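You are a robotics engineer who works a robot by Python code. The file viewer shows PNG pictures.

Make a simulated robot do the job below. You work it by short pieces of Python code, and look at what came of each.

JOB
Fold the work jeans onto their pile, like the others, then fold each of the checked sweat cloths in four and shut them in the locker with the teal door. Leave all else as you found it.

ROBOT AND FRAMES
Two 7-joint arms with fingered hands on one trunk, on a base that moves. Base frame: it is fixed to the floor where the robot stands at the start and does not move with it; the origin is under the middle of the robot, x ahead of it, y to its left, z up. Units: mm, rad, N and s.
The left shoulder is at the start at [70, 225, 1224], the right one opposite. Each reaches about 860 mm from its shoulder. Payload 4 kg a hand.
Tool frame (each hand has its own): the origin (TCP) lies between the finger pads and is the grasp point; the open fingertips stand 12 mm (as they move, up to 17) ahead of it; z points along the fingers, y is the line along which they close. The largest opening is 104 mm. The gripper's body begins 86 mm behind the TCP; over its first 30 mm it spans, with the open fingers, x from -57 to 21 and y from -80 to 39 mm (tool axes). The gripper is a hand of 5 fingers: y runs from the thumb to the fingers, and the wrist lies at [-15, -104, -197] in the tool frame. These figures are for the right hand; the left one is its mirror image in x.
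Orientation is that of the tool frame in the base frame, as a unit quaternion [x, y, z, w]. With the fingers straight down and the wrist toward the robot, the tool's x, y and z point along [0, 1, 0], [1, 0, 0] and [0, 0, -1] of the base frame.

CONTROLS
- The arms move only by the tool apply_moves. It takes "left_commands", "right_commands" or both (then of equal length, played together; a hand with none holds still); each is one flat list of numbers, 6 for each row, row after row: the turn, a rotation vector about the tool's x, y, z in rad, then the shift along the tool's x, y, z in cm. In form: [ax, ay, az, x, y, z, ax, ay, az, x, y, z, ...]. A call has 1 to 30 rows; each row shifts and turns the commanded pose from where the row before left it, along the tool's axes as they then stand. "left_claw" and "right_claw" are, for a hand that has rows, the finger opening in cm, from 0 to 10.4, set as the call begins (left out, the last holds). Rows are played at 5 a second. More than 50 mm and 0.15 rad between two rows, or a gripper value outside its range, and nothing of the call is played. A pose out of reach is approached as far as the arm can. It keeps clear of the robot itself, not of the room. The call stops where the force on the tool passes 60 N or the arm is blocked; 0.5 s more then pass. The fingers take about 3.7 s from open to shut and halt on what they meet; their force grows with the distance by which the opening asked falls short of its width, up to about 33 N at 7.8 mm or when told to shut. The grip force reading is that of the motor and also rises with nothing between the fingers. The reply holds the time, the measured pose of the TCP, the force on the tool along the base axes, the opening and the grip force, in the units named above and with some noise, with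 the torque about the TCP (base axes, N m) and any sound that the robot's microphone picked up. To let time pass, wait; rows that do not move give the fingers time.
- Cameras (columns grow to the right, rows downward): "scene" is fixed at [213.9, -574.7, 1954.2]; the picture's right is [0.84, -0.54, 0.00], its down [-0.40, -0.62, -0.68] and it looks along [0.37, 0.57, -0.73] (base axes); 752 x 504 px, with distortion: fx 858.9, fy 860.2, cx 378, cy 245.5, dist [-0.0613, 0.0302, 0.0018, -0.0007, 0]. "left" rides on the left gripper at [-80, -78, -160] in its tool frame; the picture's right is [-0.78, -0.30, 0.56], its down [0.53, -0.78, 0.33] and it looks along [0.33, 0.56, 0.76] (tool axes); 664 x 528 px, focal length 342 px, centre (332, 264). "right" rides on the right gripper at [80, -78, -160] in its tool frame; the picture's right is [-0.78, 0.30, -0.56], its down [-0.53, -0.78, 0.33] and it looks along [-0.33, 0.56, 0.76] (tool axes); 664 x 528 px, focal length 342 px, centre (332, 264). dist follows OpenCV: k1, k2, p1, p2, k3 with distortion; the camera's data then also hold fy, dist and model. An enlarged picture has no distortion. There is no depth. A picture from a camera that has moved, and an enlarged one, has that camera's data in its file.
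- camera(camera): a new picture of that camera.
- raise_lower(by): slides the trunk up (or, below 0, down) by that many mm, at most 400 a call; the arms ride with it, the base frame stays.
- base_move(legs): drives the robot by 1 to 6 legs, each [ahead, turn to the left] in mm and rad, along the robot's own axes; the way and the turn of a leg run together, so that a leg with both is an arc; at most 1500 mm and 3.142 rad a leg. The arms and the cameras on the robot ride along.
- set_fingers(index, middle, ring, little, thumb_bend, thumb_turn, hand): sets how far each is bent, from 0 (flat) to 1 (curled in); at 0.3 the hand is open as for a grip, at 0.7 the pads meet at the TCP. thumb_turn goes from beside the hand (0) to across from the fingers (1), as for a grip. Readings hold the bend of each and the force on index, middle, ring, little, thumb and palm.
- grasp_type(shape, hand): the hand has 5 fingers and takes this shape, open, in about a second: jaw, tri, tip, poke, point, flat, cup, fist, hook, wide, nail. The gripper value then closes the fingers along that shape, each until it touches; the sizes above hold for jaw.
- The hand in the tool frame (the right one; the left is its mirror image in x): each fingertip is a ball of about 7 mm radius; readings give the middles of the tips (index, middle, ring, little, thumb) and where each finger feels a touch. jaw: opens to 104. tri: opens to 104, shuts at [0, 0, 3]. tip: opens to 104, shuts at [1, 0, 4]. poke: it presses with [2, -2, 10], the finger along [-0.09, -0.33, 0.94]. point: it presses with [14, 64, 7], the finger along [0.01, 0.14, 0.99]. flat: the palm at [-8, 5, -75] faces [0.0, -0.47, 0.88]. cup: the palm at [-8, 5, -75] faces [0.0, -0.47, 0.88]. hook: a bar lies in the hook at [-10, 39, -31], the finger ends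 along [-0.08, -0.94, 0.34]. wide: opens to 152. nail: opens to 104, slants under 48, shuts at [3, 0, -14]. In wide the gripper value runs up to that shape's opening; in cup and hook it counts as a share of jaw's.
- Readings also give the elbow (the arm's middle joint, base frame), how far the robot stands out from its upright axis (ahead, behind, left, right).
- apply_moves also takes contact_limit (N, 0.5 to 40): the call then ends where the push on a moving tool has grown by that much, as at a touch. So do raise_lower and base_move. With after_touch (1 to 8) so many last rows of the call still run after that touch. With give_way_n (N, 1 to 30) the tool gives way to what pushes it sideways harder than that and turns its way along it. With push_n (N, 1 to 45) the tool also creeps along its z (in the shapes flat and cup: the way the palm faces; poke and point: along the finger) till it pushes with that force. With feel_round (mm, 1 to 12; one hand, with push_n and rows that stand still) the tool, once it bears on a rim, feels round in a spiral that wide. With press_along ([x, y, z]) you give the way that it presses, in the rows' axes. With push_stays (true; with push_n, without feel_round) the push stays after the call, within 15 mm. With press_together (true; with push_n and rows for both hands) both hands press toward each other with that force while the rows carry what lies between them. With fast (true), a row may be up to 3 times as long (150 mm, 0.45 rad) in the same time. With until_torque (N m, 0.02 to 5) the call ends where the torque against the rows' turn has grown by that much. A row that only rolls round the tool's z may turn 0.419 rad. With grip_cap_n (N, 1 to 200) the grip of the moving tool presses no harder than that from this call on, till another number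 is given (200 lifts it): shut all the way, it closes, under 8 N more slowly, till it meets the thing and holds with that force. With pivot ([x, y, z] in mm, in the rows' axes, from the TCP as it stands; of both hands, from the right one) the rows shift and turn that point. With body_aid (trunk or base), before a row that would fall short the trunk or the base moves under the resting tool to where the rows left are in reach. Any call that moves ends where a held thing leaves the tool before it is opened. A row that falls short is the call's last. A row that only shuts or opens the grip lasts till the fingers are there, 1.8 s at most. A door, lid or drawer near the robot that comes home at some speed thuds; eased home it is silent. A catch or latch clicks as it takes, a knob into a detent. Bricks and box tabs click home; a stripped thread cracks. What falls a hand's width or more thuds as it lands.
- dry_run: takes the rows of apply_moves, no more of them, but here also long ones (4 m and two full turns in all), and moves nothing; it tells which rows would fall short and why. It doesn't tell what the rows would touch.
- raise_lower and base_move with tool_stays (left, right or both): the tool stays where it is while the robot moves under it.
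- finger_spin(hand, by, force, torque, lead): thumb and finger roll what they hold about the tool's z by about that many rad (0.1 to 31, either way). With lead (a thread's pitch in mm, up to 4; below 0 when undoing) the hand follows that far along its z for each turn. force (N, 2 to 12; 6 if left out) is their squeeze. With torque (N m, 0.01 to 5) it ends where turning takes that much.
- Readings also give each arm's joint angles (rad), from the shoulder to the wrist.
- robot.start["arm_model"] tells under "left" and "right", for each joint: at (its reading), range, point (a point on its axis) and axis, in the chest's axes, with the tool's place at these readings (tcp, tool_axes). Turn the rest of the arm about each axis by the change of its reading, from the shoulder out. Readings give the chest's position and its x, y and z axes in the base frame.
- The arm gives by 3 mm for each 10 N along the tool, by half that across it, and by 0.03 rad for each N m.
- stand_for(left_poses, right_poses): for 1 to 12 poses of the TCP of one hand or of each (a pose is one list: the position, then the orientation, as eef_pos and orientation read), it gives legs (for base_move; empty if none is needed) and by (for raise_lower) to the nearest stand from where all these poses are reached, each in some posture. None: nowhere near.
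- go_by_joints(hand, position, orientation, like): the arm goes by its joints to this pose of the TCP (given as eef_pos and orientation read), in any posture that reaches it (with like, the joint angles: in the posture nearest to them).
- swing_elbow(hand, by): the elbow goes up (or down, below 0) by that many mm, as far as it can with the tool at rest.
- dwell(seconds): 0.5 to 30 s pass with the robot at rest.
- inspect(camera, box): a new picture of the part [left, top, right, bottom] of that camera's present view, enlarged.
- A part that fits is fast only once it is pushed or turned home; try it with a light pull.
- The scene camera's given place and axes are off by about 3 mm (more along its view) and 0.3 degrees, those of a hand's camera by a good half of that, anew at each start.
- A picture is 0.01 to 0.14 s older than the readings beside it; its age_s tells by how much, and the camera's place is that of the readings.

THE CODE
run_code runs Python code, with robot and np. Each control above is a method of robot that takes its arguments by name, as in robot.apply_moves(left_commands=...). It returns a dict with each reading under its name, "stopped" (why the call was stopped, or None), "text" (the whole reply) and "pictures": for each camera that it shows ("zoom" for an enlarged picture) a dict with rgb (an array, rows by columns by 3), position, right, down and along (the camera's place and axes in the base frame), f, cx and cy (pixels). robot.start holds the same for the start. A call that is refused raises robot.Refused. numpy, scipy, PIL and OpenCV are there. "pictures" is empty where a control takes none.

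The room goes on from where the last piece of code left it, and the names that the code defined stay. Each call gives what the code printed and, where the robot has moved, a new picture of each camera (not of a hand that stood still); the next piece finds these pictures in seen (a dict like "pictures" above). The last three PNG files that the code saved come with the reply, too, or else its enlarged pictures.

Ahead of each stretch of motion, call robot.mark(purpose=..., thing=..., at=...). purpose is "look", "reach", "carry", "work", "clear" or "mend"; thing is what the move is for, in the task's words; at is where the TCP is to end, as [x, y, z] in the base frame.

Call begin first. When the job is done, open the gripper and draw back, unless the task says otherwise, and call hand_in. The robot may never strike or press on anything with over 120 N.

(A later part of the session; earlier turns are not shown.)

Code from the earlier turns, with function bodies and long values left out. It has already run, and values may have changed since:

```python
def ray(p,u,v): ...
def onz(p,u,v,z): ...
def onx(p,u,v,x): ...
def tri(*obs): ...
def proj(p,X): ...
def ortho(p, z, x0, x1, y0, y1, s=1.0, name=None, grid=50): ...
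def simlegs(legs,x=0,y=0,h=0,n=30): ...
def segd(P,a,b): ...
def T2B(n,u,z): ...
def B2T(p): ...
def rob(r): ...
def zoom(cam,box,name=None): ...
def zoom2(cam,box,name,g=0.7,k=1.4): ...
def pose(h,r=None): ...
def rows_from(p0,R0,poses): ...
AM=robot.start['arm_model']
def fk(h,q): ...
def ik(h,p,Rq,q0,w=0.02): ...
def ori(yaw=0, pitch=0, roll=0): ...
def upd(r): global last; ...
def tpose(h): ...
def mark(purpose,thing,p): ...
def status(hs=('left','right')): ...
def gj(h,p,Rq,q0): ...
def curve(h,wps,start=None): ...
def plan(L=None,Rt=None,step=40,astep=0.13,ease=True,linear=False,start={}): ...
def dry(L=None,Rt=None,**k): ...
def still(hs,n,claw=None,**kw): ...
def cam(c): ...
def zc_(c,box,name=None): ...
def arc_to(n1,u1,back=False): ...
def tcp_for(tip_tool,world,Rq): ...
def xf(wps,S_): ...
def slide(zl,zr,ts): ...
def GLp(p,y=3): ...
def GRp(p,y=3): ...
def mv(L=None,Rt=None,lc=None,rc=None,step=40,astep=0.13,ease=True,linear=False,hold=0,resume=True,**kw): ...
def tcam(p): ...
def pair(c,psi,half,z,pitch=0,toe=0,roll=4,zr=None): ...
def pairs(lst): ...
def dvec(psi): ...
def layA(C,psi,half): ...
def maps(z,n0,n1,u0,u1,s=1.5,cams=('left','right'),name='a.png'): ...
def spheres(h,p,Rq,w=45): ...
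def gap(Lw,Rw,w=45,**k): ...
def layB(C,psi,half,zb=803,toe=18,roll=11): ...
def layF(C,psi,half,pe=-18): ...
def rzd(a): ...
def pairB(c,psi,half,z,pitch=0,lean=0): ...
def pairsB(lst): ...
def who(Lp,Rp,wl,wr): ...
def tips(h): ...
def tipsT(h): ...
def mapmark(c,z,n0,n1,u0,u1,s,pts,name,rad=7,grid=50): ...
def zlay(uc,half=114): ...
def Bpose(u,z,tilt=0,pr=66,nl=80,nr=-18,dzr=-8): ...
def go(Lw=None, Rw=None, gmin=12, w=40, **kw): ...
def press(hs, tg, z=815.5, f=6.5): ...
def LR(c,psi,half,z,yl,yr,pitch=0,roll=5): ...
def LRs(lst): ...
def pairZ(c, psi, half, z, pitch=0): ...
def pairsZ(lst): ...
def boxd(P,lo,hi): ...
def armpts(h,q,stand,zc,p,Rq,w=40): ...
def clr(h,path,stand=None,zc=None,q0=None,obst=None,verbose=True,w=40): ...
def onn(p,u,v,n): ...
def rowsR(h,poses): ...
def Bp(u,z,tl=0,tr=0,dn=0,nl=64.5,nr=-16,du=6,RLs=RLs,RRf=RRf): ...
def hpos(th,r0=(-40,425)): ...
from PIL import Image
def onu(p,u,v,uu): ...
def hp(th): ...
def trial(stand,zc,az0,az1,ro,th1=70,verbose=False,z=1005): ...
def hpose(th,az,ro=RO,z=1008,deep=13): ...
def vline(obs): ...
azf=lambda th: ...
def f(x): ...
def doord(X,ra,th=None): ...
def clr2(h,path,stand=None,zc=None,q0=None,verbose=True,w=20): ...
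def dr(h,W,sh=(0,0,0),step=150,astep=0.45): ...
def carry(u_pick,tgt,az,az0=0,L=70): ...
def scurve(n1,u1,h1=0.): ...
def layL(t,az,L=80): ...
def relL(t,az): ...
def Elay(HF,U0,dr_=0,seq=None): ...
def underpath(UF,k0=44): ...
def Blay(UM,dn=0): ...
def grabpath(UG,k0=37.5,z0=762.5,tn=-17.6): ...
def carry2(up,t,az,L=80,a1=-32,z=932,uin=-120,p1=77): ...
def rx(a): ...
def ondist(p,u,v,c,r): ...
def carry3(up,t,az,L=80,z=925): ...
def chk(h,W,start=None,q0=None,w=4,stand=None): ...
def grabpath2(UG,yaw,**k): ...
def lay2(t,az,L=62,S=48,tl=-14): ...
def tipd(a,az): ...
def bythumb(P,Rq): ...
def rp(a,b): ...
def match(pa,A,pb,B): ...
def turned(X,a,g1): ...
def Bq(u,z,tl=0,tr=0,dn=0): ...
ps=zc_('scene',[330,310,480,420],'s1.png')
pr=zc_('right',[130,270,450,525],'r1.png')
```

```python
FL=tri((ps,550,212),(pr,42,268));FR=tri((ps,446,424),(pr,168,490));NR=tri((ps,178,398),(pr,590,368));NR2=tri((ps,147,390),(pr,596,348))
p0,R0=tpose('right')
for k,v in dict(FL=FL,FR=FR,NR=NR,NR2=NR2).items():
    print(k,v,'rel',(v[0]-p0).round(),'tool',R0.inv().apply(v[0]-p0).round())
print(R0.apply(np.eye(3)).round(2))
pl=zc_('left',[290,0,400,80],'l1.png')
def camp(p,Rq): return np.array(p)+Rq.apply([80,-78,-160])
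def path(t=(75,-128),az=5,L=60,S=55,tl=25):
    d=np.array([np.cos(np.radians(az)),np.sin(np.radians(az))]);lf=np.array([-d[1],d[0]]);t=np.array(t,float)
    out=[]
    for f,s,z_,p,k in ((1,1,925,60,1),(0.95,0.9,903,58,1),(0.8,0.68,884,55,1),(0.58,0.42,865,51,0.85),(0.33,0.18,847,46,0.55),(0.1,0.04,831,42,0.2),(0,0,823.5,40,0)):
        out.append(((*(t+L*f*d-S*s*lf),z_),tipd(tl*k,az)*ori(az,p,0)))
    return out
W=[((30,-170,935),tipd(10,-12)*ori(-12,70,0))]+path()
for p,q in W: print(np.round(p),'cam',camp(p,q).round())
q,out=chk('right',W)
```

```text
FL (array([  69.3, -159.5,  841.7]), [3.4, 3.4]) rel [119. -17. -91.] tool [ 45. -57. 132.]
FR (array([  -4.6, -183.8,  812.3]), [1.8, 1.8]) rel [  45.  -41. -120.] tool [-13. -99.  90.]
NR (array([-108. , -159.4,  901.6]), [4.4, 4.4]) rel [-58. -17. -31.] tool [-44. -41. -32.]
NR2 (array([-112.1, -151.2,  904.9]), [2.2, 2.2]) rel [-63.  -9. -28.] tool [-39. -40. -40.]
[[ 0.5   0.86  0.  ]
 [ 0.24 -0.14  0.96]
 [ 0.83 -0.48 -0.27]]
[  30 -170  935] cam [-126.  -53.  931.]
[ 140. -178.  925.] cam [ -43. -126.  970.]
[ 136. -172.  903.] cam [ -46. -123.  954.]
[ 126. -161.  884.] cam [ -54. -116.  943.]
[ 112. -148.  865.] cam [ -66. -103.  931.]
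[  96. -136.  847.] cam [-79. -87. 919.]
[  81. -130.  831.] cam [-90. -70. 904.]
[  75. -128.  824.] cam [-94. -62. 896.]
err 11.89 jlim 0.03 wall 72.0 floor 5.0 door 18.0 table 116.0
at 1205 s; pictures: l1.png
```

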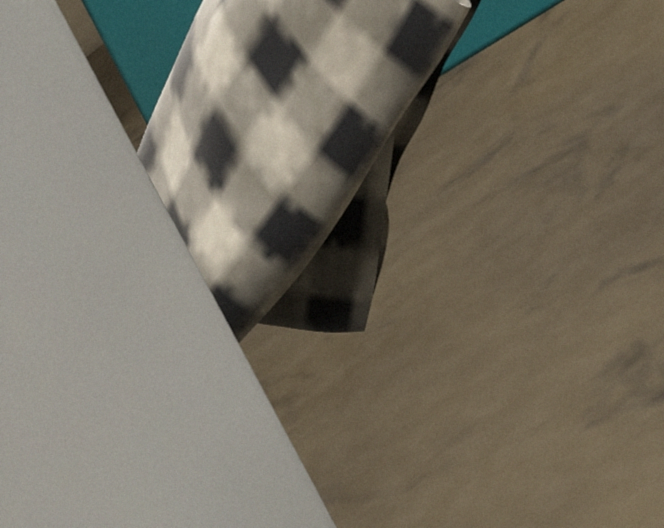

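```python
def toolray(p,u,v,zs):
    o,d=ray(p,u,v);o=R0.inv().apply(o-p0);d=R0.inv().apply(d)
    return [ (o+d*(z-o[2])/d[2]).round() for z in zs]
for nm,(u,v) in dict(loopbot=(385,300),loopleft=(341,240),top=(395,50),top2=(350,100),inner=(380,232),loopright=(410,260),thumb=(400,150),NR=(590,368),NRlow=(524,312)).items():
    print(nm,toolray(pr,u,v,(-45,-30,-15,0)))
for nm,(u,v) in dict(FL=(42,268),FR=(168,490),FR2=(240,455),mid=(190,312)).items():
    print(nm,toolray(pr,u,v,(50,70,90,110)))
o=plan(None,W,step=25)
q,out=clr2('right',o['right'][1],w=4)
print(np.array(AM['right']['range']).round(2))
```

```text
loopbot [array([ 14., -53., -45.]), array([  6., -49., -30.]), array([ -3., -46., -15.]), array([-11., -43.,   0.])]
loopleft [array([ 26., -47., -45.]), array([ 19., -43., -30.]), array([ 12., -39., -15.]), array([  5., -35.,   0.])]
top [array([ 30.,  -9., -45.]), array([ 23.,  -0., -30.]), array([ 16.,   9., -15.]), array([10., 17.,  0.])]
top2 [array([ 34., -23., -45.]), array([ 29., -17., -30.]), array([ 23., -10., -15.]), array([17., -3.,  0.])]
inner [array([ 20., -43., -45.]), array([ 12., -38., -30.]), array([  4., -34., -15.]), array([ -4., -29.,   0.])]
loopright [array([ 12., -45., -45.]), array([  3., -40., -30.]), array([ -6., -36., -15.]), array([-15., -32.,   0.])]
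thumb [array([ 21., -27., -45.]), array([ 13., -21., -30.]), array([  6., -14., -15.]), array([-2., -8.,  0.])]
NR [array([-36., -47., -45.]), array([-51., -43., -30.]), array([-66., -39., -15.]), array([-81., -35.,   0.])]
NRlow [array([-16., -43., -45.]), array([-29., -39., -30.]), array([-41., -34., -15.]), array([-54., -30.,   0.])]
FL [array([ 57., -61.,  50.]), array([ 54., -60.,  70.]), array([ 52., -58.,  90.]), array([ 50., -57., 110.])]
FR [array([  3., -95.,  50.]), array([ -4., -97.,  70.]), array([-12., -98.,  90.]), array([ -19., -100.,  110.])]
FR2 [array([-12., -83.,  50.]), array([-21., -84.,  70.]), array([-30., -84.,  90.]), array([-38., -85., 110.])]
mid [array([ 17., -57.,  50.]), array([ 11., -55.,  70.]), array([  5., -53.,  90.]), array([ -1., -52., 110.])]
[ -39. -148.  934.] 0.0 0.0 [-0.06  1.45 -0.81  2.19 -1.1  -1.61  2.21] elb [-410. -244. 1071.] wall 113 floor 126 door 20 table 162
[ -17. -157.  935.] 0.0 0.0 [-0.05  1.49 -0.79  2.13 -1.08 -1.49  2.36] elb [-408. -246. 1086.] wall 113 floor 119 door 18 table 163
[   6. -165.  935.] 0.0 0.0 [-0.02  1.52 -0.77  2.06 -1.09 -1.35  2.5 ] elb [-407. -247. 1094.] wall 116 floor 116 door 18 table 163
[  29. -170.  935.] 0.0 0.0 [ 0.01  1.51 -0.75  1.97 -1.13 -1.21  2.64] elb [-406. -247. 1093.] wall 113 floor 114 door 19 table 164
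[  53. -172.  935.] 0.0 0.0 [ 0.06  1.49 -0.72  1.9  -1.14 -1.06  2.73] elb [-403. -246. 1087.] wall 109 floor 106 door 20 table 165
[  77. -174.  934.] 0.0 0.0 [ 0.11  1.45 -0.7   1.82 -1.17 -0.91  2.8 ] elb [-399. -244. 1075.] wall 105 floor 102 door 23 table 166
[ 101. -176.  933.] 0.0 0.0 [ 0.18  1.39 -0.68  1.73 -1.23 -0.75  2.89] elb [-392. -241. 1059.] wall 93 floor 100 door 29 table 168
[ 125. -177.  930.] 0.2 0.0 [ 0.01  1.17 -0.26  1.63 -1.45 -0.41  2.97] elb [-399. -220.  994.] wall 86 floor 93 door 46 table 176
[ 140. -178.  925.] 4.4 0.06 [ 0.04  0.97 -0.03  1.58 -1.57 -0.07  2.97] elb [-393. -190.  940.] wall 94 floor 88 door 76 table 191
[ 136. -172.  903.] 5.1 0.07 [ 0.02  0.97 -0.05  1.58 -1.57 -0.07  2.97] elb [-396. -189.  939.] wall 94 floor 71 door 76 table 178
[ 126. -161.  884.] 4.6 0.06 [-0.01  0.97 -0.06  1.6  -1.57 -0.05  2.97] elb [-403. -190.  939.] wall 95 floor 62 door 73 table 164
[ 114. -150.  867.] 3.4 0.05 [-0.05  1.04 -0.11  1.62 -1.57 -0.09  2.97] elb [-410. -201.  955.] wall 96 floor 49 door 61 table 148
[ 101. -139.  852.] 1.0 0.01 [-0.07  1.14 -0.22  1.65 -1.57 -0.15  2.97] elb [-411. -216.  984.] wall 93 floor 34 door 46 table 134
[  89. -133.  840.] 0.0 0.0 [-0.06  1.23 -0.32  1.69 -1.35 -0.2   2.72] elb [-409. -227. 1009.] wall 86 floor 21 door 36 table 126
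[  79. -129.  828.] 0.0 0.0 [ 0.01  1.31 -0.48  1.74 -1.1  -0.28  2.44] elb [-402. -235. 1034.] wall 78 floor 10 door 31 table 118
[  75. -128.  824.] 0.0 0.0 [ 0.05  1.34 -0.55  1.77 -1.   -0.31  2.3 ] elb [-399. -237. 1042.] wall 72 floor 5 door 30 table 116
[[-1.15  2.97]
 [-0.4   2.57]
 [-2.57  2.57]
 [ 0.03  2.51]
 [-2.86  2.86]
 [-2.01  2.01]
 [-3.    3.  ]]
at 1205 s; pictures: none, as the robot has not moved
```

```python
def P_(n,u,z,az,p,t): return ((n,u,z),tipd(t,az)*ori(az,p,0))
Win=[P_(-5,-158,944,-22,74,4),P_(60,-176,948,-13,74,9),P_(126,-184,936,-6,72,14)]
Wl=[P_(123,-168,913,-5,70,15),P_(113,-138,891,-3,66,15),P_(101,-113,871,-1,58,12),P_(92,-104,853,1,50,6),P_(84,-118,837,4,44,0),P_(76,-135,823.5,6,40,0)]
for p,q in Win+Wl: print(np.round(p),'cam',camp(p,q).round())
o=plan(None,Win+Wl,step=25)
q,out=clr2('right',o['right'][1],w=4)
```

```text
[  -5 -158  944] cam [-137.  -16.  919.]
[  60 -176  948] cam [-92. -55. 930.]
[ 126 -184  936] cam [-41. -82. 931.]
[ 123 -168  913] cam [-46. -71. 916.]
[ 113 -138  891] cam [-61. -50. 906.]
[ 101 -113  871] cam [-75. -36. 906.]
[  92 -104  853] cam [-82. -32. 904.]
[  84 -118  837] cam [-88. -50. 898.]
[  76. -135.  824.] cam [-94. -72. 896.]
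[ -39. -146.  936.] 0.0 0.0 [-0.06  1.44 -0.81  2.19 -1.11 -1.62  2.18] elb [-410. -243. 1068.] wall 111 floor 129 door 20 table 162
[ -17. -154.  942.] 0.0 0.0 [-0.03  1.47 -0.79  2.14 -1.1  -1.52  2.29] elb [-408. -245. 1078.] wall 109 floor 127 door 20 table 159
[   5. -161.  945.] 0.0 0.0 [-0.    1.47 -0.76  2.07 -1.1  -1.42  2.38] elb [-406. -245. 1079.] wall 109 floor 126 door 20 table 153
[  27. -168.  947.] 0.0 0.0 [ 0.03  1.45 -0.74  2.   -1.12 -1.31  2.47] elb [-404. -244. 1075.] wall 104 floor 118 door 22 table 147
[  50. -174.  948.] 0.0 0.0 [ 0.08  1.42 -0.73  1.92 -1.15 -1.2   2.55] elb [-401. -242. 1065.] wall 103 floor 110 door 24 table 143
[  73. -178.  948.] 0.0 0.0 [ 0.13  1.38 -0.71  1.84 -1.18 -1.09  2.61] elb [-395. -239. 1052.] wall 90 floor 104 door 29 table 139
[  96. -181.  945.] 0.0 0.0 [ 0.2   1.32 -0.71  1.75 -1.22 -0.98  2.66] elb [-387. -234. 1036.] wall 74 floor 95 door 36 table 134
[ 119. -183.  941.] 0.0 0.0 [ 0.27  1.26 -0.71  1.66 -1.27 -0.88  2.73] elb [-376. -228. 1021.] wall 60 floor 83 door 46 table 131
[ 125. -177.  924.] 0.0 0.0 [ 0.28  1.23 -0.73  1.62 -1.33 -0.83  2.81] elb [-372. -225. 1013.] wall 61 floor 69 door 50 table 124
[ 121. -161.  907.] 0.0 0.0 [ 0.27  1.22 -0.74  1.63 -1.33 -0.82  2.8 ] elb [-373. -223. 1008.] wall 61 floor 59 door 52 table 113
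[ 115. -142.  894.] 0.0 0.0 [ 0.25  1.22 -0.76  1.67 -1.31 -0.81  2.78] elb [-375. -223. 1008.] wall 67 floor 56 door 51 table 107
[ 107. -124.  881.] 0.0 0.0 [ 0.25  1.25 -0.78  1.73 -1.26 -0.76  2.71] elb [-378. -226. 1015.] wall 63 floor 52 door 47 table 108
[  99. -111.  868.] 0.0 0.0 [ 0.25  1.28 -0.8   1.78 -1.18 -0.68  2.62] elb [-380. -230. 1026.] wall 53 floor 47 door 42 table 106
[  93. -104.  856.] 0.0 0.0 [ 0.27  1.32 -0.82  1.8  -1.09 -0.6   2.49] elb [-381. -234. 1036.] wall 51 floor 36 door 39 table 101
[  87. -111.  844.] 0.0 0.0 [ 0.29  1.35 -0.84  1.8  -1.05 -0.5   2.42] elb [-383. -237. 1048.] wall 57 floor 25 door 35 table 106
[  80. -126.  830.] 0.0 0.0 [ 0.29  1.39 -0.85  1.76 -1.09 -0.4   2.45] elb [-386. -240. 1059.] wall 70 floor 11 door 32 table 115
[  76. -135.  823.] 0.0 0.0 [ 0.28  1.4  -0.84  1.74 -1.16 -0.35  2.53] elb [-388. -241. 1063.] wall 79 floor 5 door 30 table 122
at 1205 s; pictures: none, as the robot has not moved
```

```python
mark('carry','checked sweat cloth (black) into the locker',(76,-135,823.5))
go(None,Win+Wl[:1],step=25)
status(['right'])
zc_('scene',[400,290,570,430],'s1.png');Image.fromarray(cam('right')['rgb']).save('r1.png')
```

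```text
t 1207.4 stopped None rob [-4.89821e+02  3.07003e+02 -1.00000e-03] zc 1126.5
  right [ 123.5 -167.1  911.6] y [ 0.32 -0.27  0.91] z [ 0.94  0.01 -0.34] F [ 0.1 -0.4 -2. ] w 0.0 gf 22.5 [0.0, 0.0, 0.0, 0.0, 0.0, 0.0] q [ 0.27  1.22 -0.73  1.63 -1.32 -0.83  2.8 ] elb [-372. -224. 1007.]
at 1208 s; pictures: scene, right, s1.png, r1.png
```

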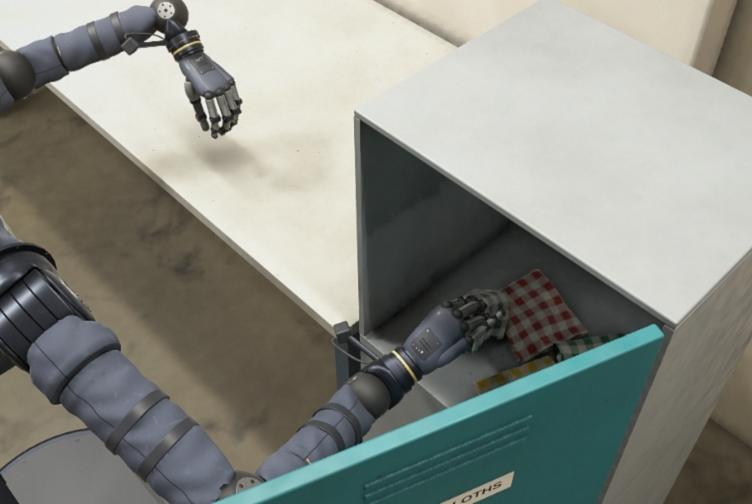

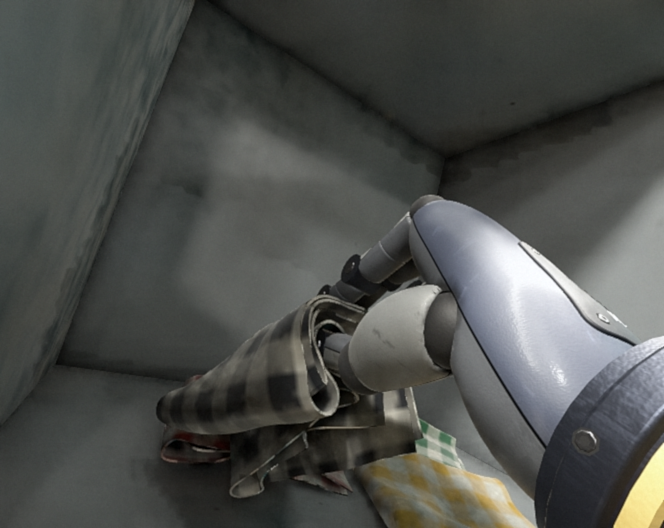

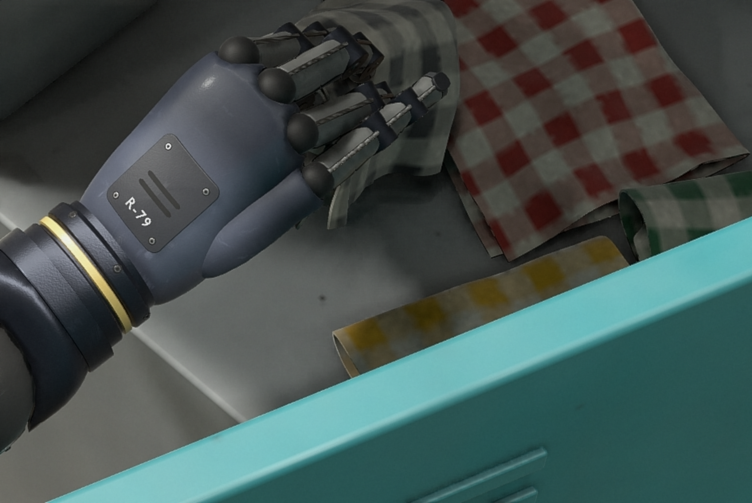

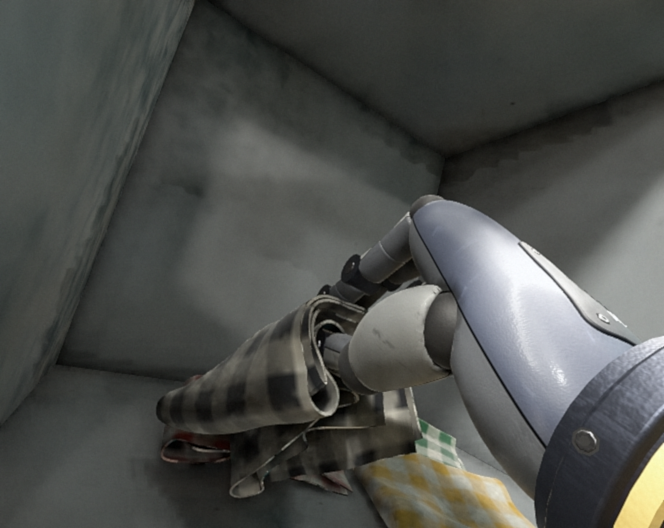

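```python
go(None,[P_(115,-135,897,-3,67,15),P_(104,-106,878,-1,60,13)],step=16)
status(['right'])
zc_('scene',[400,290,570,430],'s1.png');zc_('right',[100,270,450,528],'r1.png')
```

```text
t 1209.7 stopped None rob [-4.89821e+02  3.07003e+02 -1.00000e-03] zc 1126.5
  right [ 103.9 -106.3  878.1] y [ 0.49 -0.2   0.85] z [ 0.87  0.1  -0.48] F [-0.8 -1.3 -0.4] w 0.0 gf 22.4 [0.0, 0.0, 0.0, 0.0, 0.0, 0.0] q [ 0.23  1.25 -0.77  1.78 -1.22 -0.72  2.64] elb [-378. -228. 1015.]
at 1210 s; pictures: scene, right, s1.png, r1.png
```

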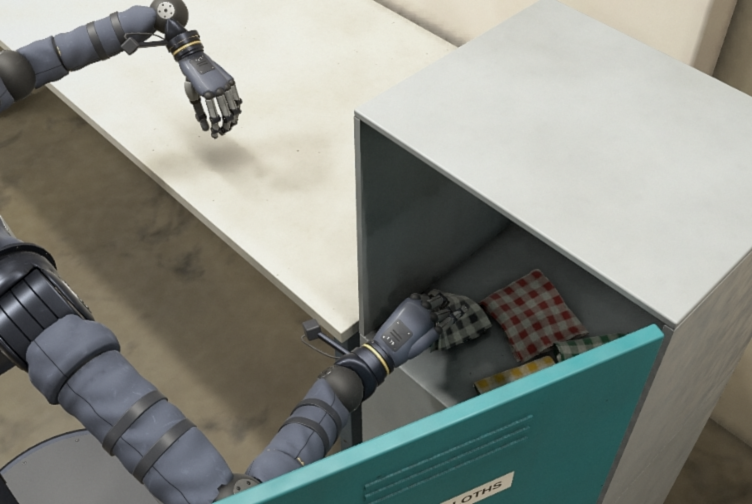

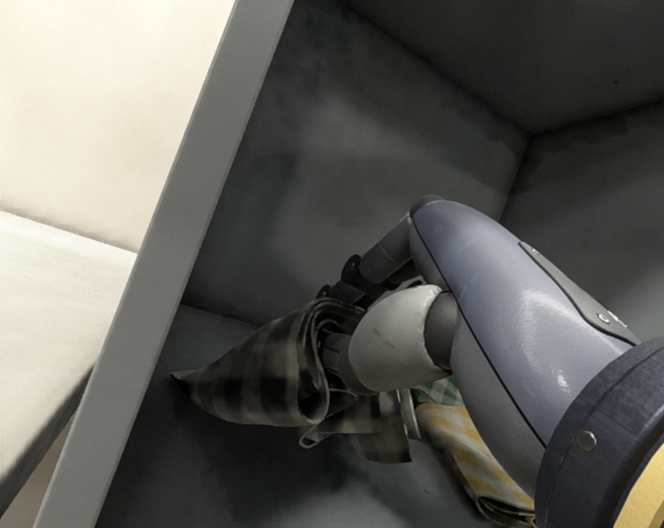

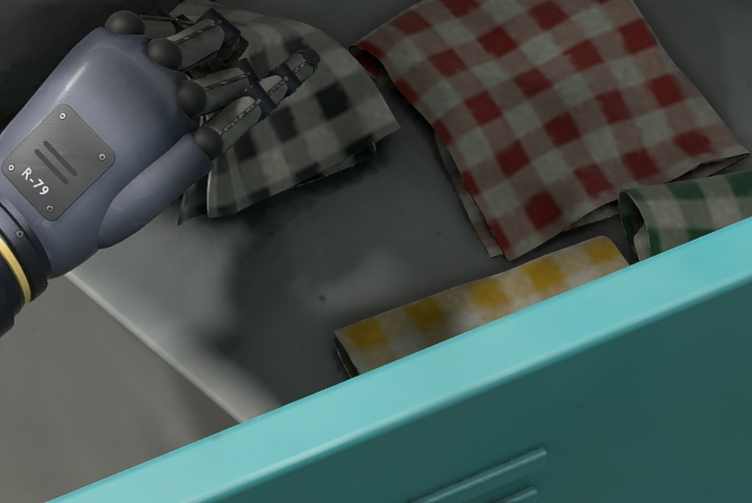

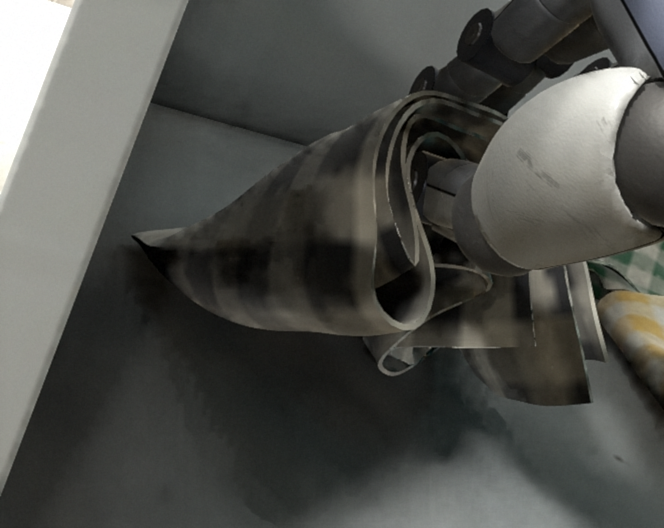

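```python
ps=zc_('scene',[400,270,520,370],'s1.png');pr=zc_('right',[100,270,450,528],'r1.png')
p0,R0=tpose('right')
print('FL',[onz(pr,135,236,z).round() for z in (803,810,820)])
print('FRloop',[onz(pr,388,374,z).round() for z in (802,810,820)])
print('tube mid',[onz(pr,255,328,z).round() for z in (802,815,830)])
print('NL',[(R0.apply(v)+p0).round() for v in toolray(pr,405,330,(-35,-20,-5))],toolray(pr,405,330,(-35,-20,-5)))
print('NR',[(R0.apply(v)+p0).round() for v in toolray(pr,592,404,(-50,-35,-20))],toolray(pr,592,404,(-50,-35,-20)))
```

```text
FL [array([183., -43., 803.]), array([167., -42., 810.]), array([142., -41., 820.])]
FRloop [array([ 120., -128.,  802.]), array([ 105., -121.,  810.]), array([  87., -111.,  820.])]
tube mid [array([134., -85., 802.]), array([109., -78., 815.]), array([ 80., -70., 830.])]
NL [array([ 47., -91., 852.]), array([ 61., -98., 845.]), array([  76., -106.,  838.])] [array([  8., -53., -35.]), array([ -0., -51., -20.]), array([ -9., -48.,  -5.])]
NR [array([  33., -131.,  850.]), array([  48., -144.,  842.]), array([  62., -158.,  834.])] [array([-31., -54., -50.]), array([-46., -50., -35.]), array([-61., -47., -20.])]
at 1210 s; pictures: s1.png, r1.png
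```

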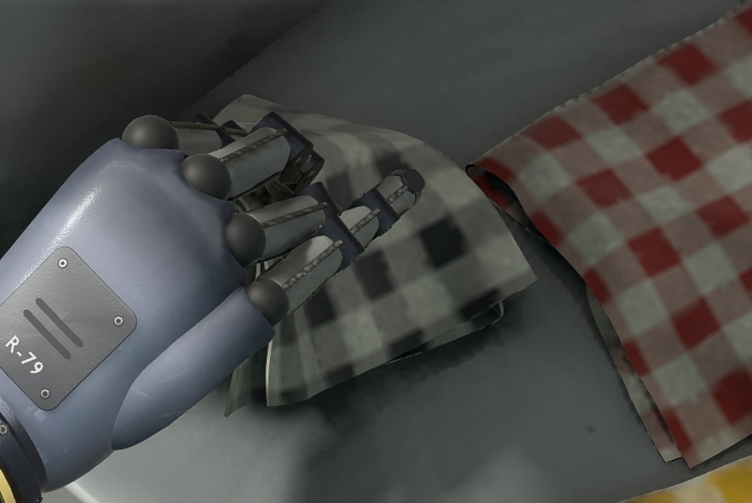

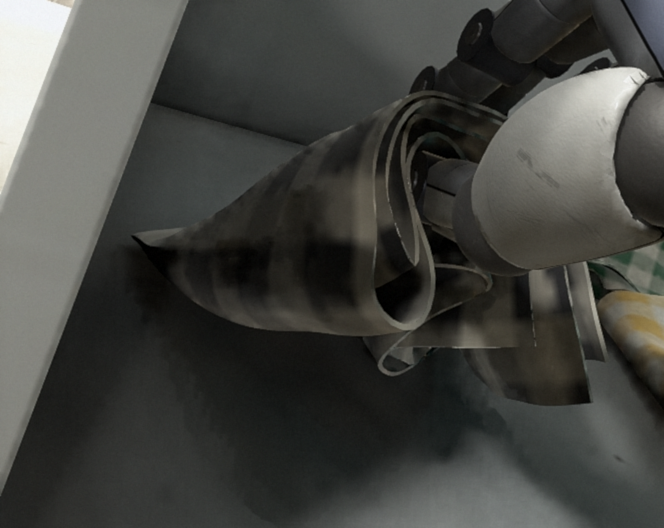

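```python
for nm,uv in dict(FRup=(537,280),FRlow=(500,315),FL=(245,96),NR=(268,403),NR2=(226,416),redNL=(468,167),lowmid=(395,362)).items():
    print(nm,[onz(ps,*uv,z).round() for z in (802,812,822,845)])
pr2=zc_('right',[280,370,430,480],'r2.png')
im=np.clip(pr2['rgb'].astype(float)*2.0,0,255).astype(np.uint8);Image.fromarray(im).save('r2.png')
ps2=zc_('scene',[455,310,505,355],'s2.png')
im=np.clip(ps2['rgb'].astype(float)*1.8,0,255).astype(np.uint8);Image.fromarray(im).save('s2.png')
```

```text
FRup [array([ 194., -158.,  802.]), array([ 187., -163.,  812.]), array([ 181., -167.,  822.]), array([ 166., -177.,  845.])]
FRlow [array([ 174., -159.,  802.]), array([ 167., -164.,  812.]), array([ 161., -168.,  822.]), array([ 147., -178.,  845.])]
FL [array([181., -36., 802.]), array([175., -41., 812.]), array([168., -46., 822.]), array([154., -59., 845.])]
NR [array([  92., -131.,  802.]), array([  87., -135.,  812.]), array([  81., -140.,  822.]), array([  68., -151.,  845.])]
NR2 [array([  79., -125.,  802.]), array([  73., -130.,  812.]), array([  68., -134.,  822.]), array([  55., -145.,  845.])]
redNL [array([ 213., -110.,  802.]), array([ 207., -115.,  812.]), array([ 200., -120.,  822.]), array([ 185., -131.,  845.])]
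lowmid [array([ 134., -148.,  802.]), array([ 128., -153.,  812.]), array([ 122., -157.,  822.]), array([ 109., -168.,  845.])]
at 1210 s; pictures: r2.png, s2.png
```

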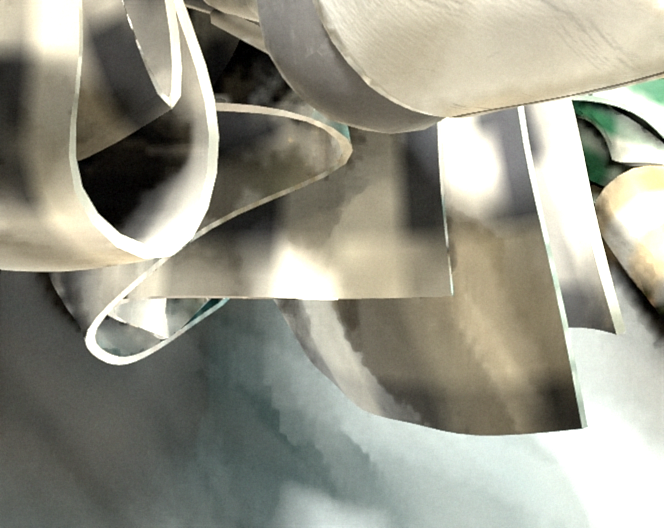

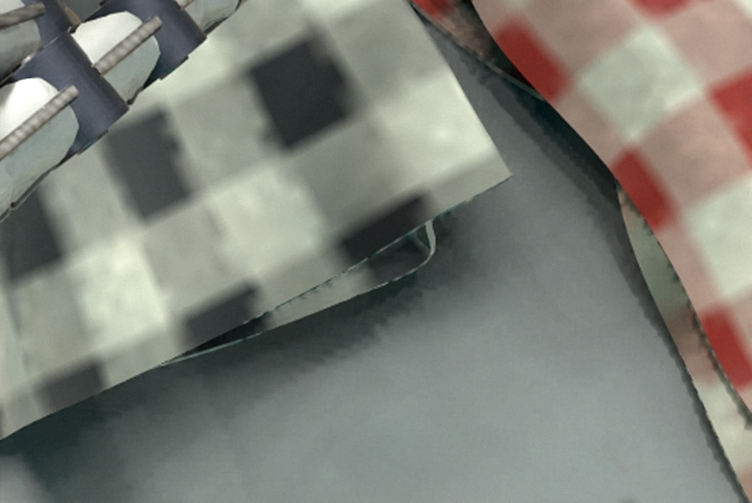

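```python
W2=[P_(97,-104,861,2,53,7),P_(89,-109,845,6,47,1),P_(79,-119,832,10,43,-2)]
W3=[P_(67,-129,823.5,13,40,0)]
q,out=chk('right',W2+W3)
if out[:,0].max()<1 and out[:,4].min()>12:
    go(None,W2,step=12)
    status(['right'])
    ps=zc_('scene',[390,270,520,380],'s1.png');pr=zc_('right',[100,250,450,528])
    Image.fromarray(np.clip(pr['rgb'].astype(float)*1.6,0,255).astype(np.uint8)).save('r1.png')
```

```text
err 1.07 jlim 0.03 wall 48.0 floor 5.0 door 28.0 table 103.0
at 1210 s; pictures: none, as the robot has not moved
```

```python
for az3,t3 in ((13,0),(10,-3),(8,-3)):
    W2=[P_(97,-104,861,2,53,7),P_(89,-109,845,min(6,az3-3),47,0),P_(79,-119,832,az3-2,43,-3)]
    W3=[P_(67,-129,823.5,az3,40,t3)]
    o=plan(None,W2+W3+relL((67,-129),az3),step=25)
    print(az3,t3);q,out=clr2('right',o['right'][1],w=4)
```

```text
13 0
[ 102. -105.  872.] 0.0 0.0 [ 0.24  1.27 -0.77  1.78 -1.21 -0.68  2.62] elb [-380. -229. 1021.] wall 48 floor 49 door 44 table 103
[  97. -104.  860.] 0.0 0.0 [ 0.25  1.3  -0.79  1.78 -1.18 -0.58  2.56] elb [-382. -233. 1033.] wall 52 floor 41 door 40 table 103
[  92. -107.  850.] 0.0 0.0 [ 0.27  1.34 -0.81  1.78 -1.19 -0.49  2.51] elb [-383. -236. 1043.] wall 54 floor 31 door 37 table 104
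[  84. -114.  837.] 0.0 0.0 [ 0.27  1.37 -0.82  1.75 -1.31 -0.39  2.6 ] elb [-386. -239. 1053.] wall 59 floor 18 door 33 table 106
[  70. -127.  825.] 0.0 0.0 [ 0.28  1.42 -0.85  1.71 -1.58 -0.33  2.9 ] elb [-390. -242. 1067.] wall 73 floor 7 door 29 table 114
[  63. -130.  828.] 0.0 0.0 [ 0.31  1.46 -0.84  1.73 -1.51 -0.18  2.89] elb [-392. -244. 1082.] wall 76 floor 10 door 25 table 117
[  41. -135.  833.] 0.0 0.0 [ 0.29  1.55 -0.86  1.8  -1.45 -0.19  2.88] elb [-402. -248. 1109.] wall 81 floor 15 door 19 table 123
[  30. -138.  835.] 0.0 0.0 [ 0.27  1.59 -0.88  1.82 -1.48 -0.23  2.93] elb [-406. -248. 1122.] wall 83 floor 17 door 17 table 126
10 -3
[ 102. -105.  872.] 0.0 0.0 [ 0.24  1.27 -0.77  1.78 -1.21 -0.68  2.62] elb [-380. -229. 1021.] wall 48 floor 49 door 44 table 103
[  97. -104.  860.] 0.0 0.0 [ 0.25  1.3  -0.79  1.78 -1.18 -0.58  2.56] elb [-382. -233. 1033.] wall 52 floor 41 door 40 table 103
[  92. -107.  850.] 0.0 0.0 [ 0.27  1.34 -0.81  1.78 -1.18 -0.49  2.51] elb [-383. -236. 1043.] wall 54 floor 31 door 37 table 104
[  82. -116.  835.] 0.0 0.0 [ 0.27  1.37 -0.82  1.76 -1.21 -0.41  2.5 ] elb [-386. -239. 1054.] wall 59 floor 17 door 33 table 107
[  67. -129.  824.] 0.0 0.0 [ 0.25  1.42 -0.83  1.75 -1.34 -0.34  2.64] elb [-392. -242. 1069.] wall 71 floor 5 door 27 table 116
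[  64. -130.  828.] 0.0 0.0 [ 0.31  1.46 -0.85  1.77 -1.14 -0.22  2.54] elb [-392. -244. 1082.] wall 75 floor 10 door 25 table 117
[  41. -134.  833.] 0.0 0.0 [ 0.29  1.55 -0.87  1.83 -1.08 -0.23  2.53] elb [-402. -248. 1109.] wall 78 floor 15 door 19 table 122
[  30. -136.  835.] 0.0 0.0 [ 0.28  1.59 -0.89  1.86 -1.15 -0.26  2.62] elb [-406. -248. 1122.] wall 81 floor 17 door 17 table 125
8 -3
[ 102. -105.  872.] 0.0 0.0 [ 0.24  1.27 -0.77  1.78 -1.21 -0.68  2.62] elb [-380. -229. 1021.] wall 48 floor 49 door 44 table 103
[  97. -104.  860.] 0.0 0.0 [ 0.25  1.3  -0.79  1.78 -1.18 -0.58  2.56] elb [-382. -233. 1033.] wall 52 floor 41 door 40 table 103
[  92. -107.  850.] 0.0 0.0 [ 0.27  1.34 -0.81  1.78 -1.15 -0.5   2.48] elb [-383. -236. 1043.] wall 54 floor 30 door 37 table 104
[  82. -116.  835.] 0.0 0.0 [ 0.28  1.37 -0.83  1.78 -1.11 -0.43  2.41] elb [-386. -239. 1054.] wall 58 floor 16 door 33 table 107
[  67. -129.  824.] 0.0 0.0 [ 0.26  1.42 -0.84  1.77 -1.2  -0.37  2.51] elb [-392. -242. 1069.] wall 70 floor 5 door 28 table 116
[  63. -130.  828.] 0.0 0.0 [ 0.33  1.46 -0.87  1.79 -0.96 -0.26  2.37] elb [-392. -244. 1083.] wall 74 floor 10 door 25 table 117
[  41. -133.  833.] 0.0 0.0 [ 0.31  1.55 -0.89  1.86 -0.9  -0.26  2.36] elb [-402. -248. 1109.] wall 77 floor 15 door 19 table 121
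[  29. -134.  835.] 0.0 0.0 [ 0.3   1.59 -0.91  1.89 -0.98 -0.29  2.46] elb [-406. -248. 1122.] wall 79 floor 17 door 17 table 124
at 1210 s; pictures: none, as the robot has not moved
```

```python
W2=[P_(97,-104,861,2,53,7),P_(89,-109,845,6,47,0),P_(79,-119,832,8,43,-3)]
go(None,W2,step=12)
status(['right'])
ps=zc_('scene',[390,270,520,380]);pr=zc_('right',[100,250,450,528])
def br(p,name,k=1.6): Image.fromarray(np.clip(p['rgb'].astype(float)*k,0,255).astype(np.uint8)).save(name)
br(ps,'s1.png',1.4);br(pr,'r1.png')
```

```text
t 1211.2 stopped None rob [-4.89801e+02  3.07101e+02 -1.00000e-03] zc 1126.5
  right [  78.3 -119.4  832.5] y [0.72 0.14 0.68] z [ 0.68  0.06 -0.73] F [ 0.6 -0.7 -1.8] w 0.0 gf 22.4 [0.1, 0.0, 0.0, 0.0, 0.1, 0.1] q [ 0.26  1.39 -0.82  1.77 -1.2  -0.39  2.48] elb [-387. -242. 1058.]
at 1211 s; pictures: scene, right, s1.png, r1.png
```

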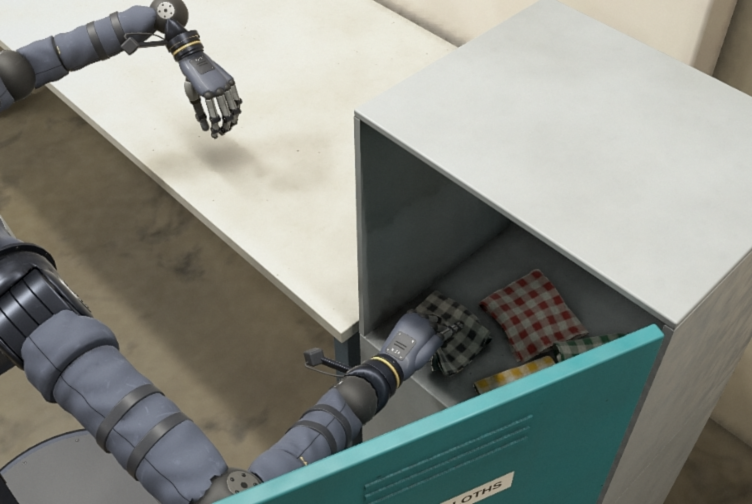

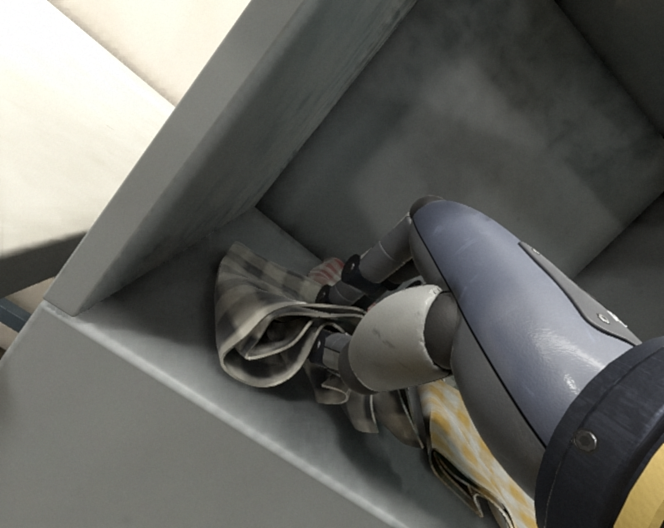

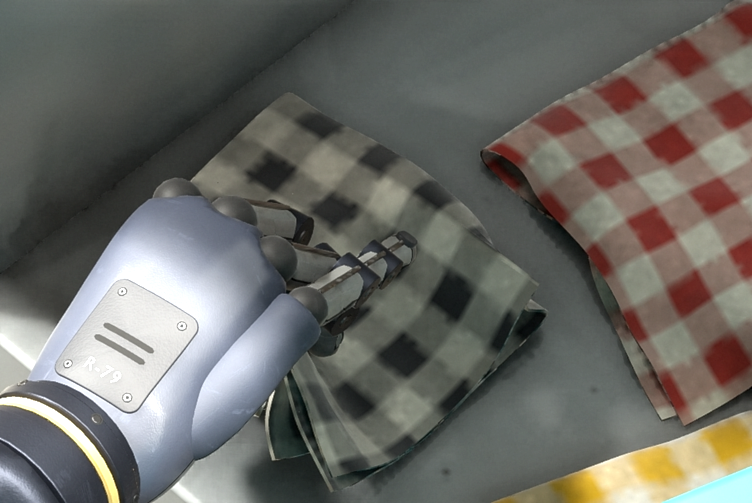

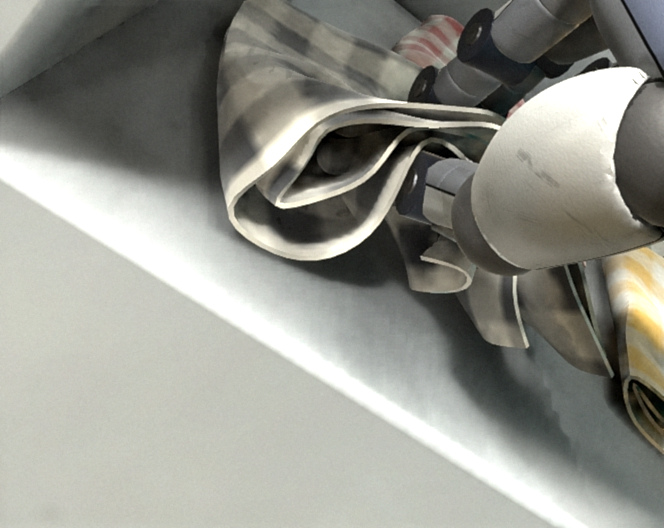

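```python
p0,R0=tpose('right')
pr2=zc_('right',[290,340,440,460]);br(pr2,'r2.png',1.7)
for nm,uv in dict(NL=(228,215),NLbot=(310,260),FL=(245,2),c4tip=(422,258),c4bot=(440,292),c4right=(472,278),c3=(528,347),c1=(612,378)).items():
    print(nm,[onz(pr,*uv,z).round() for z in (802,812,822)],toolray(pr,*uv,(-40,-25,-10)))
for nm,uv in dict(FRup=(537,284),FRlow=(545,315),FL=(290,93),NR=(332,490),NR2=(272,460)).items():
    print(nm,[onz(ps,*uv,z).round() for z in (802,812,822)])
```

```text
NL [array([ 44., -82., 802.]), array([ 28., -80., 812.]), array([ 13., -77., 822.])] [array([ 52., -50., -40.]), array([ 49., -47., -25.]), array([ 46., -43., -10.])]
NLbot [array([  47., -106.,  802.]), array([  31., -101.,  812.]), array([ 15., -96., 822.])] [array([ 35., -51., -40.]), array([ 29., -47., -25.]), array([ 23., -44., -10.])]
FL [array([180., -49., 802.]), array([150., -50., 812.]), array([119., -51., 822.])] [array([ 69., -12., -40.]), array([ 68.,  -4., -25.]), array([ 67.,   5., -10.])]
c4tip [array([  82., -144.,  802.]), array([  63., -135.,  812.]), array([  43., -126.,  822.])] [array([ 12., -41., -40.]), array([  4., -36., -25.]), array([ -5., -31., -10.])]
c4bot [array([  71., -151.,  802.]), array([  53., -141.,  812.]), array([  34., -131.,  822.])] [array([  5., -45., -40.]), array([ -4., -41., -25.]), array([-13., -37., -10.])]
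c4right [array([  91., -167.,  802.]), array([  71., -155.,  812.]), array([  50., -143.,  822.])] [array([ -1., -39., -40.]), array([-11., -35., -25.]), array([-21., -30., -10.])]
c3 [array([  75., -188.,  802.]), array([  56., -174.,  812.]), array([  37., -160.,  822.])] [array([-20., -47., -40.]), array([-32., -43., -25.]), array([-45., -39., -10.])]
c1 [array([  91., -234.,  802.]), array([  71., -215.,  812.]), array([  50., -196.,  822.])] [array([-46., -44., -40.]), array([-62., -40., -25.]), array([-77., -36., -10.])]
FRup [array([ 181., -165.,  802.]), array([ 175., -170.,  812.]), array([ 169., -174.,  822.])]
FRlow [array([ 173., -176.,  802.]), array([ 167., -181.,  812.]), array([ 160., -185.,  822.])]
FL [array([182., -40., 802.]), array([175., -46., 812.]), array([169., -51., 822.])]
NR [array([  62., -175.,  802.]), array([  56., -179.,  812.]), array([  51., -183.,  822.])]
NR2 [array([  56., -152.,  802.]), array([  50., -156.,  812.]), array([  45., -161.,  822.])]
at 1211 s; pictures: r2.png
```

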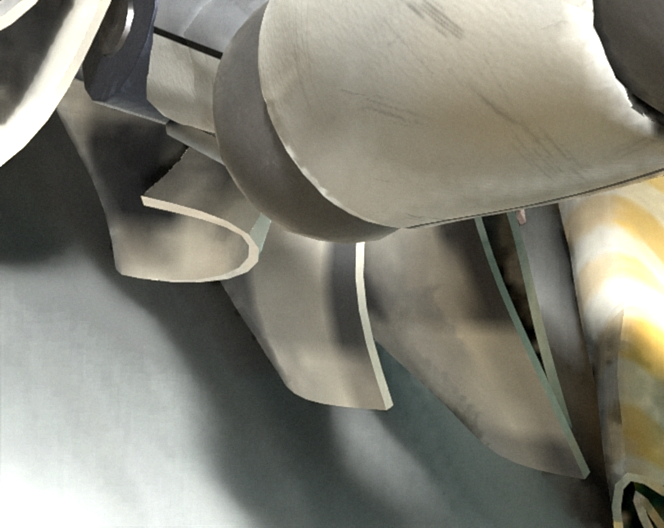

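```python
mark('clear','checked sweat cloth (black)',(79,-120,831))
Wr=[P_(79,-119,z,8,p,t) for z,p,t in ((828,41,-2),(825,39,-1),(825,38,0),(826,36,0),(827.5,35,0),(829,34,0),(830,33,0),(831,33,0))]
upd(robot.apply_moves(right_commands=rowsR('right',Wr),right_claw=3.6))
status(['right']);print(tipsT('right').round())
ps=zc_('scene',[390,270,520,380]);pr=zc_('right',[150,250,500,528])
br(ps,'s1.png',1.4);br(pr,'r1.png')
```

```text
t 1213.1 stopped None rob [-4.89821e+02  3.07003e+02 -1.00000e-03] zc 1126.5
  right [  79.5 -118.8  830.7] y [0.83 0.12 0.55] z [ 0.54  0.08 -0.84] F [-1.  -0.  -2.9] w 37.4 gf 0.0 [0.0, 0.0, 0.0, 0.0, 0.1, 0.0] q [ 0.5   1.42 -0.99  1.78 -0.6  -0.23  2.01] elb [-379. -244. 1074.]
[[ 102. -110.  841.]
 [ 104. -127.  840.]
 [ 105. -143.  845.]
 [ 102. -159.  856.]
 [  59. -122.  814.]]
at 1213 s; pictures: scene, right, s1.png, r1.png
```

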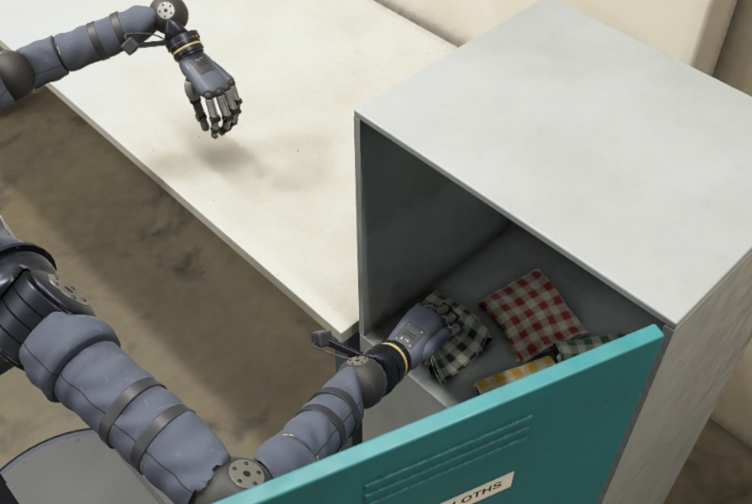

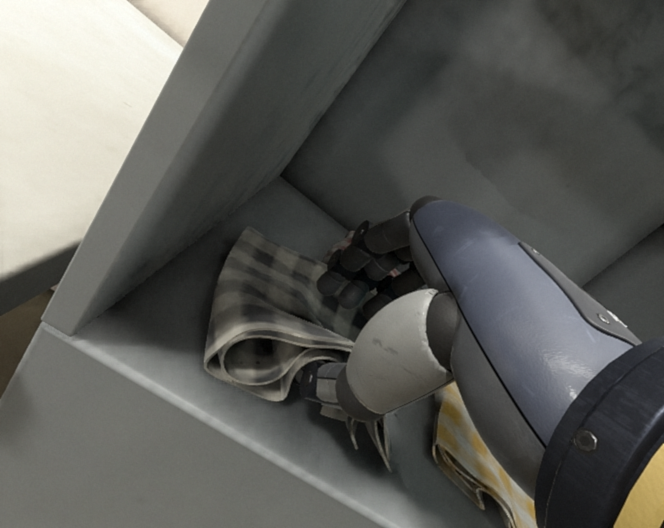

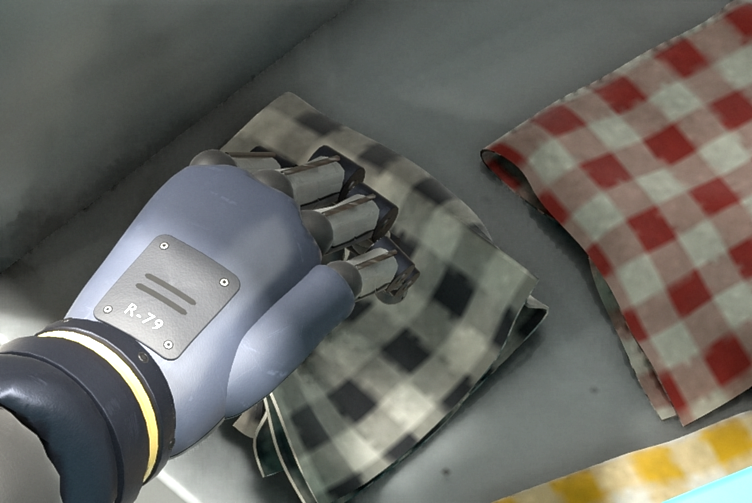

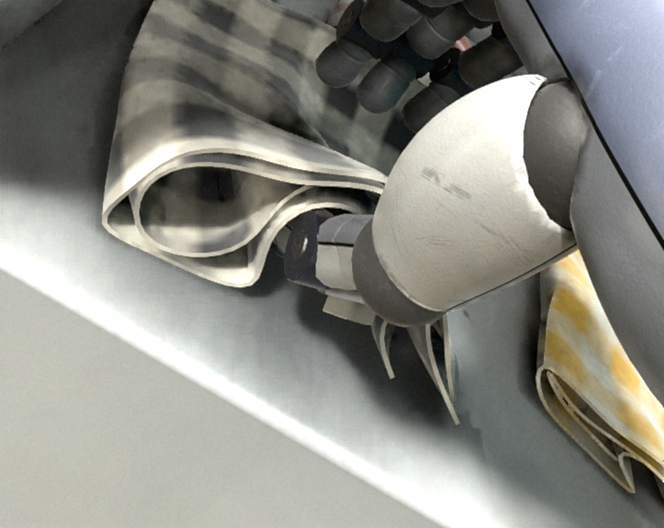

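```python
p0,R0=tpose('right')
pr2=zc_('right',[270,350,420,480]);br(pr2,'r2.png',1.7)
ps2=zc_('scene',[415,345,465,390]);br(ps2,'s2.png',1.5)
for nm,uv in dict(NL=(105,225),kink=(252,285),c4tip=(323,310),c4b=(375,325),c3=(392,377),c2=(457,422)).items():
    print(nm,[onz(pr,*uv,z).round() for z in (802,808,814)])
for nm,uv in dict(FRup=(537,284),FRlow=(547,312),FL=(290,93),c3=(264,476),c4=(235,425)).items():
    print(nm,[onz(ps,*uv,z).round() for z in (802,812,822)])
```

```text
NL [array([ 39., -77., 802.]), array([ 33., -76., 808.]), array([ 27., -76., 814.])]
kink [array([  48., -119.,  802.]), array([  41., -116.,  808.]), array([  35., -113.,  814.])]
c4tip [array([  54., -142.,  802.]), array([  48., -138.,  808.]), array([  41., -134.,  814.])]
c4b [array([  61., -161.,  802.]), array([  54., -156.,  808.]), array([  47., -151.,  814.])]
c3 [array([  47., -167.,  802.]), array([  41., -162.,  808.]), array([  34., -157.,  814.])]
c2 [array([  46., -192.,  802.]), array([  40., -185.,  808.]), array([  33., -179.,  814.])]
FRup [array([ 181., -165.,  802.]), array([ 175., -170.,  812.]), array([ 169., -174.,  822.])]
FRlow [array([ 174., -176.,  802.]), array([ 168., -180.,  812.]), array([ 162., -185.,  822.])]
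FL [array([182., -40., 802.]), array([175., -46., 812.]), array([169., -51., 822.])]
c3 [array([  49., -155.,  802.]), array([  43., -159.,  812.]), array([  38., -163.,  822.])]
c4 [array([  57., -132.,  802.]), array([  52., -137.,  812.]), array([  46., -142.,  822.])]
at 1213 s; pictures: r2.png, s2.png
```

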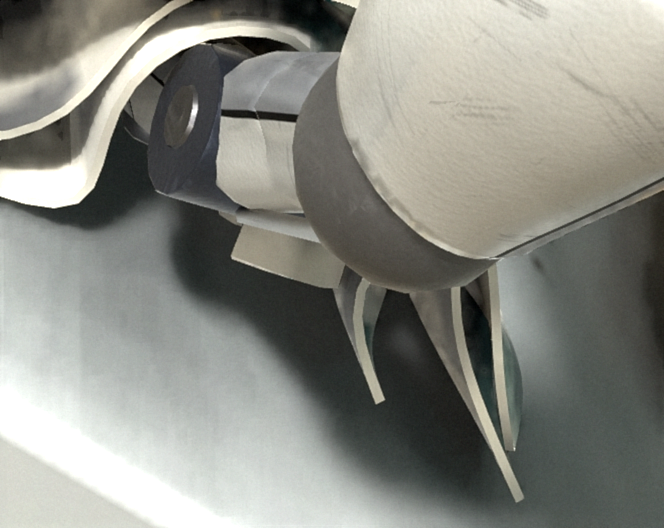

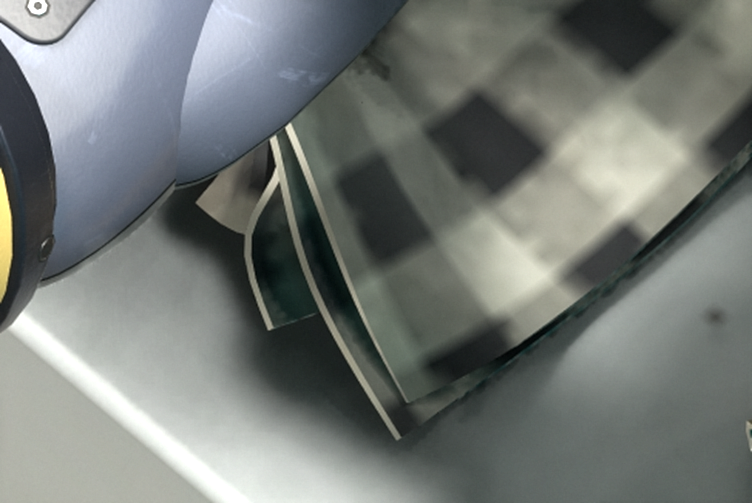

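```python
mark('work','checked sweat cloth (black), wipe its tucked corner open',(88,-170,836))
Ws=[P_(83,-128,835,8,33,0),P_(88,-146,837,8,33,0),P_(89,-168,836,7,33,0)]
q,out=chk('right',Ws,w=36)
go(None,Ws,step=10)
status(['right']);print(tipsT('right').round())
ps=zc_('scene',[390,280,520,400]);pr=zc_('right',[120,250,470,528])
br(ps,'s1.png',1.4);br(pr,'r1.png')
```

```text
err 0.05 jlim 0.76 wall 70.0 floor 8.0 door 30.0 table 116.0
t 1214.9 stopped None rob [-4.89801e+02  3.07101e+02 -1.00000e-03] zc 1126.5
  right [  88.8 -168.6  836.2] y [0.84 0.1  0.54] z [ 0.53  0.07 -0.84] F [-1.1  0.  -1.1] w 37.3 gf 0.0 [0.0, 0.1, 0.0, 0.0, 0.1, 0.1] q [ 0.35  1.42 -0.77  1.65 -0.76 -0.08  2.17] elb [-385. -244. 1071.]
[[ 111. -160.  846.]
 [ 113. -177.  846.]
 [ 114. -193.  850.]
 [ 110. -209.  862.]
 [  68. -171.  820.]]
at 1215 s; pictures: scene, right, s1.png, r1.png
```

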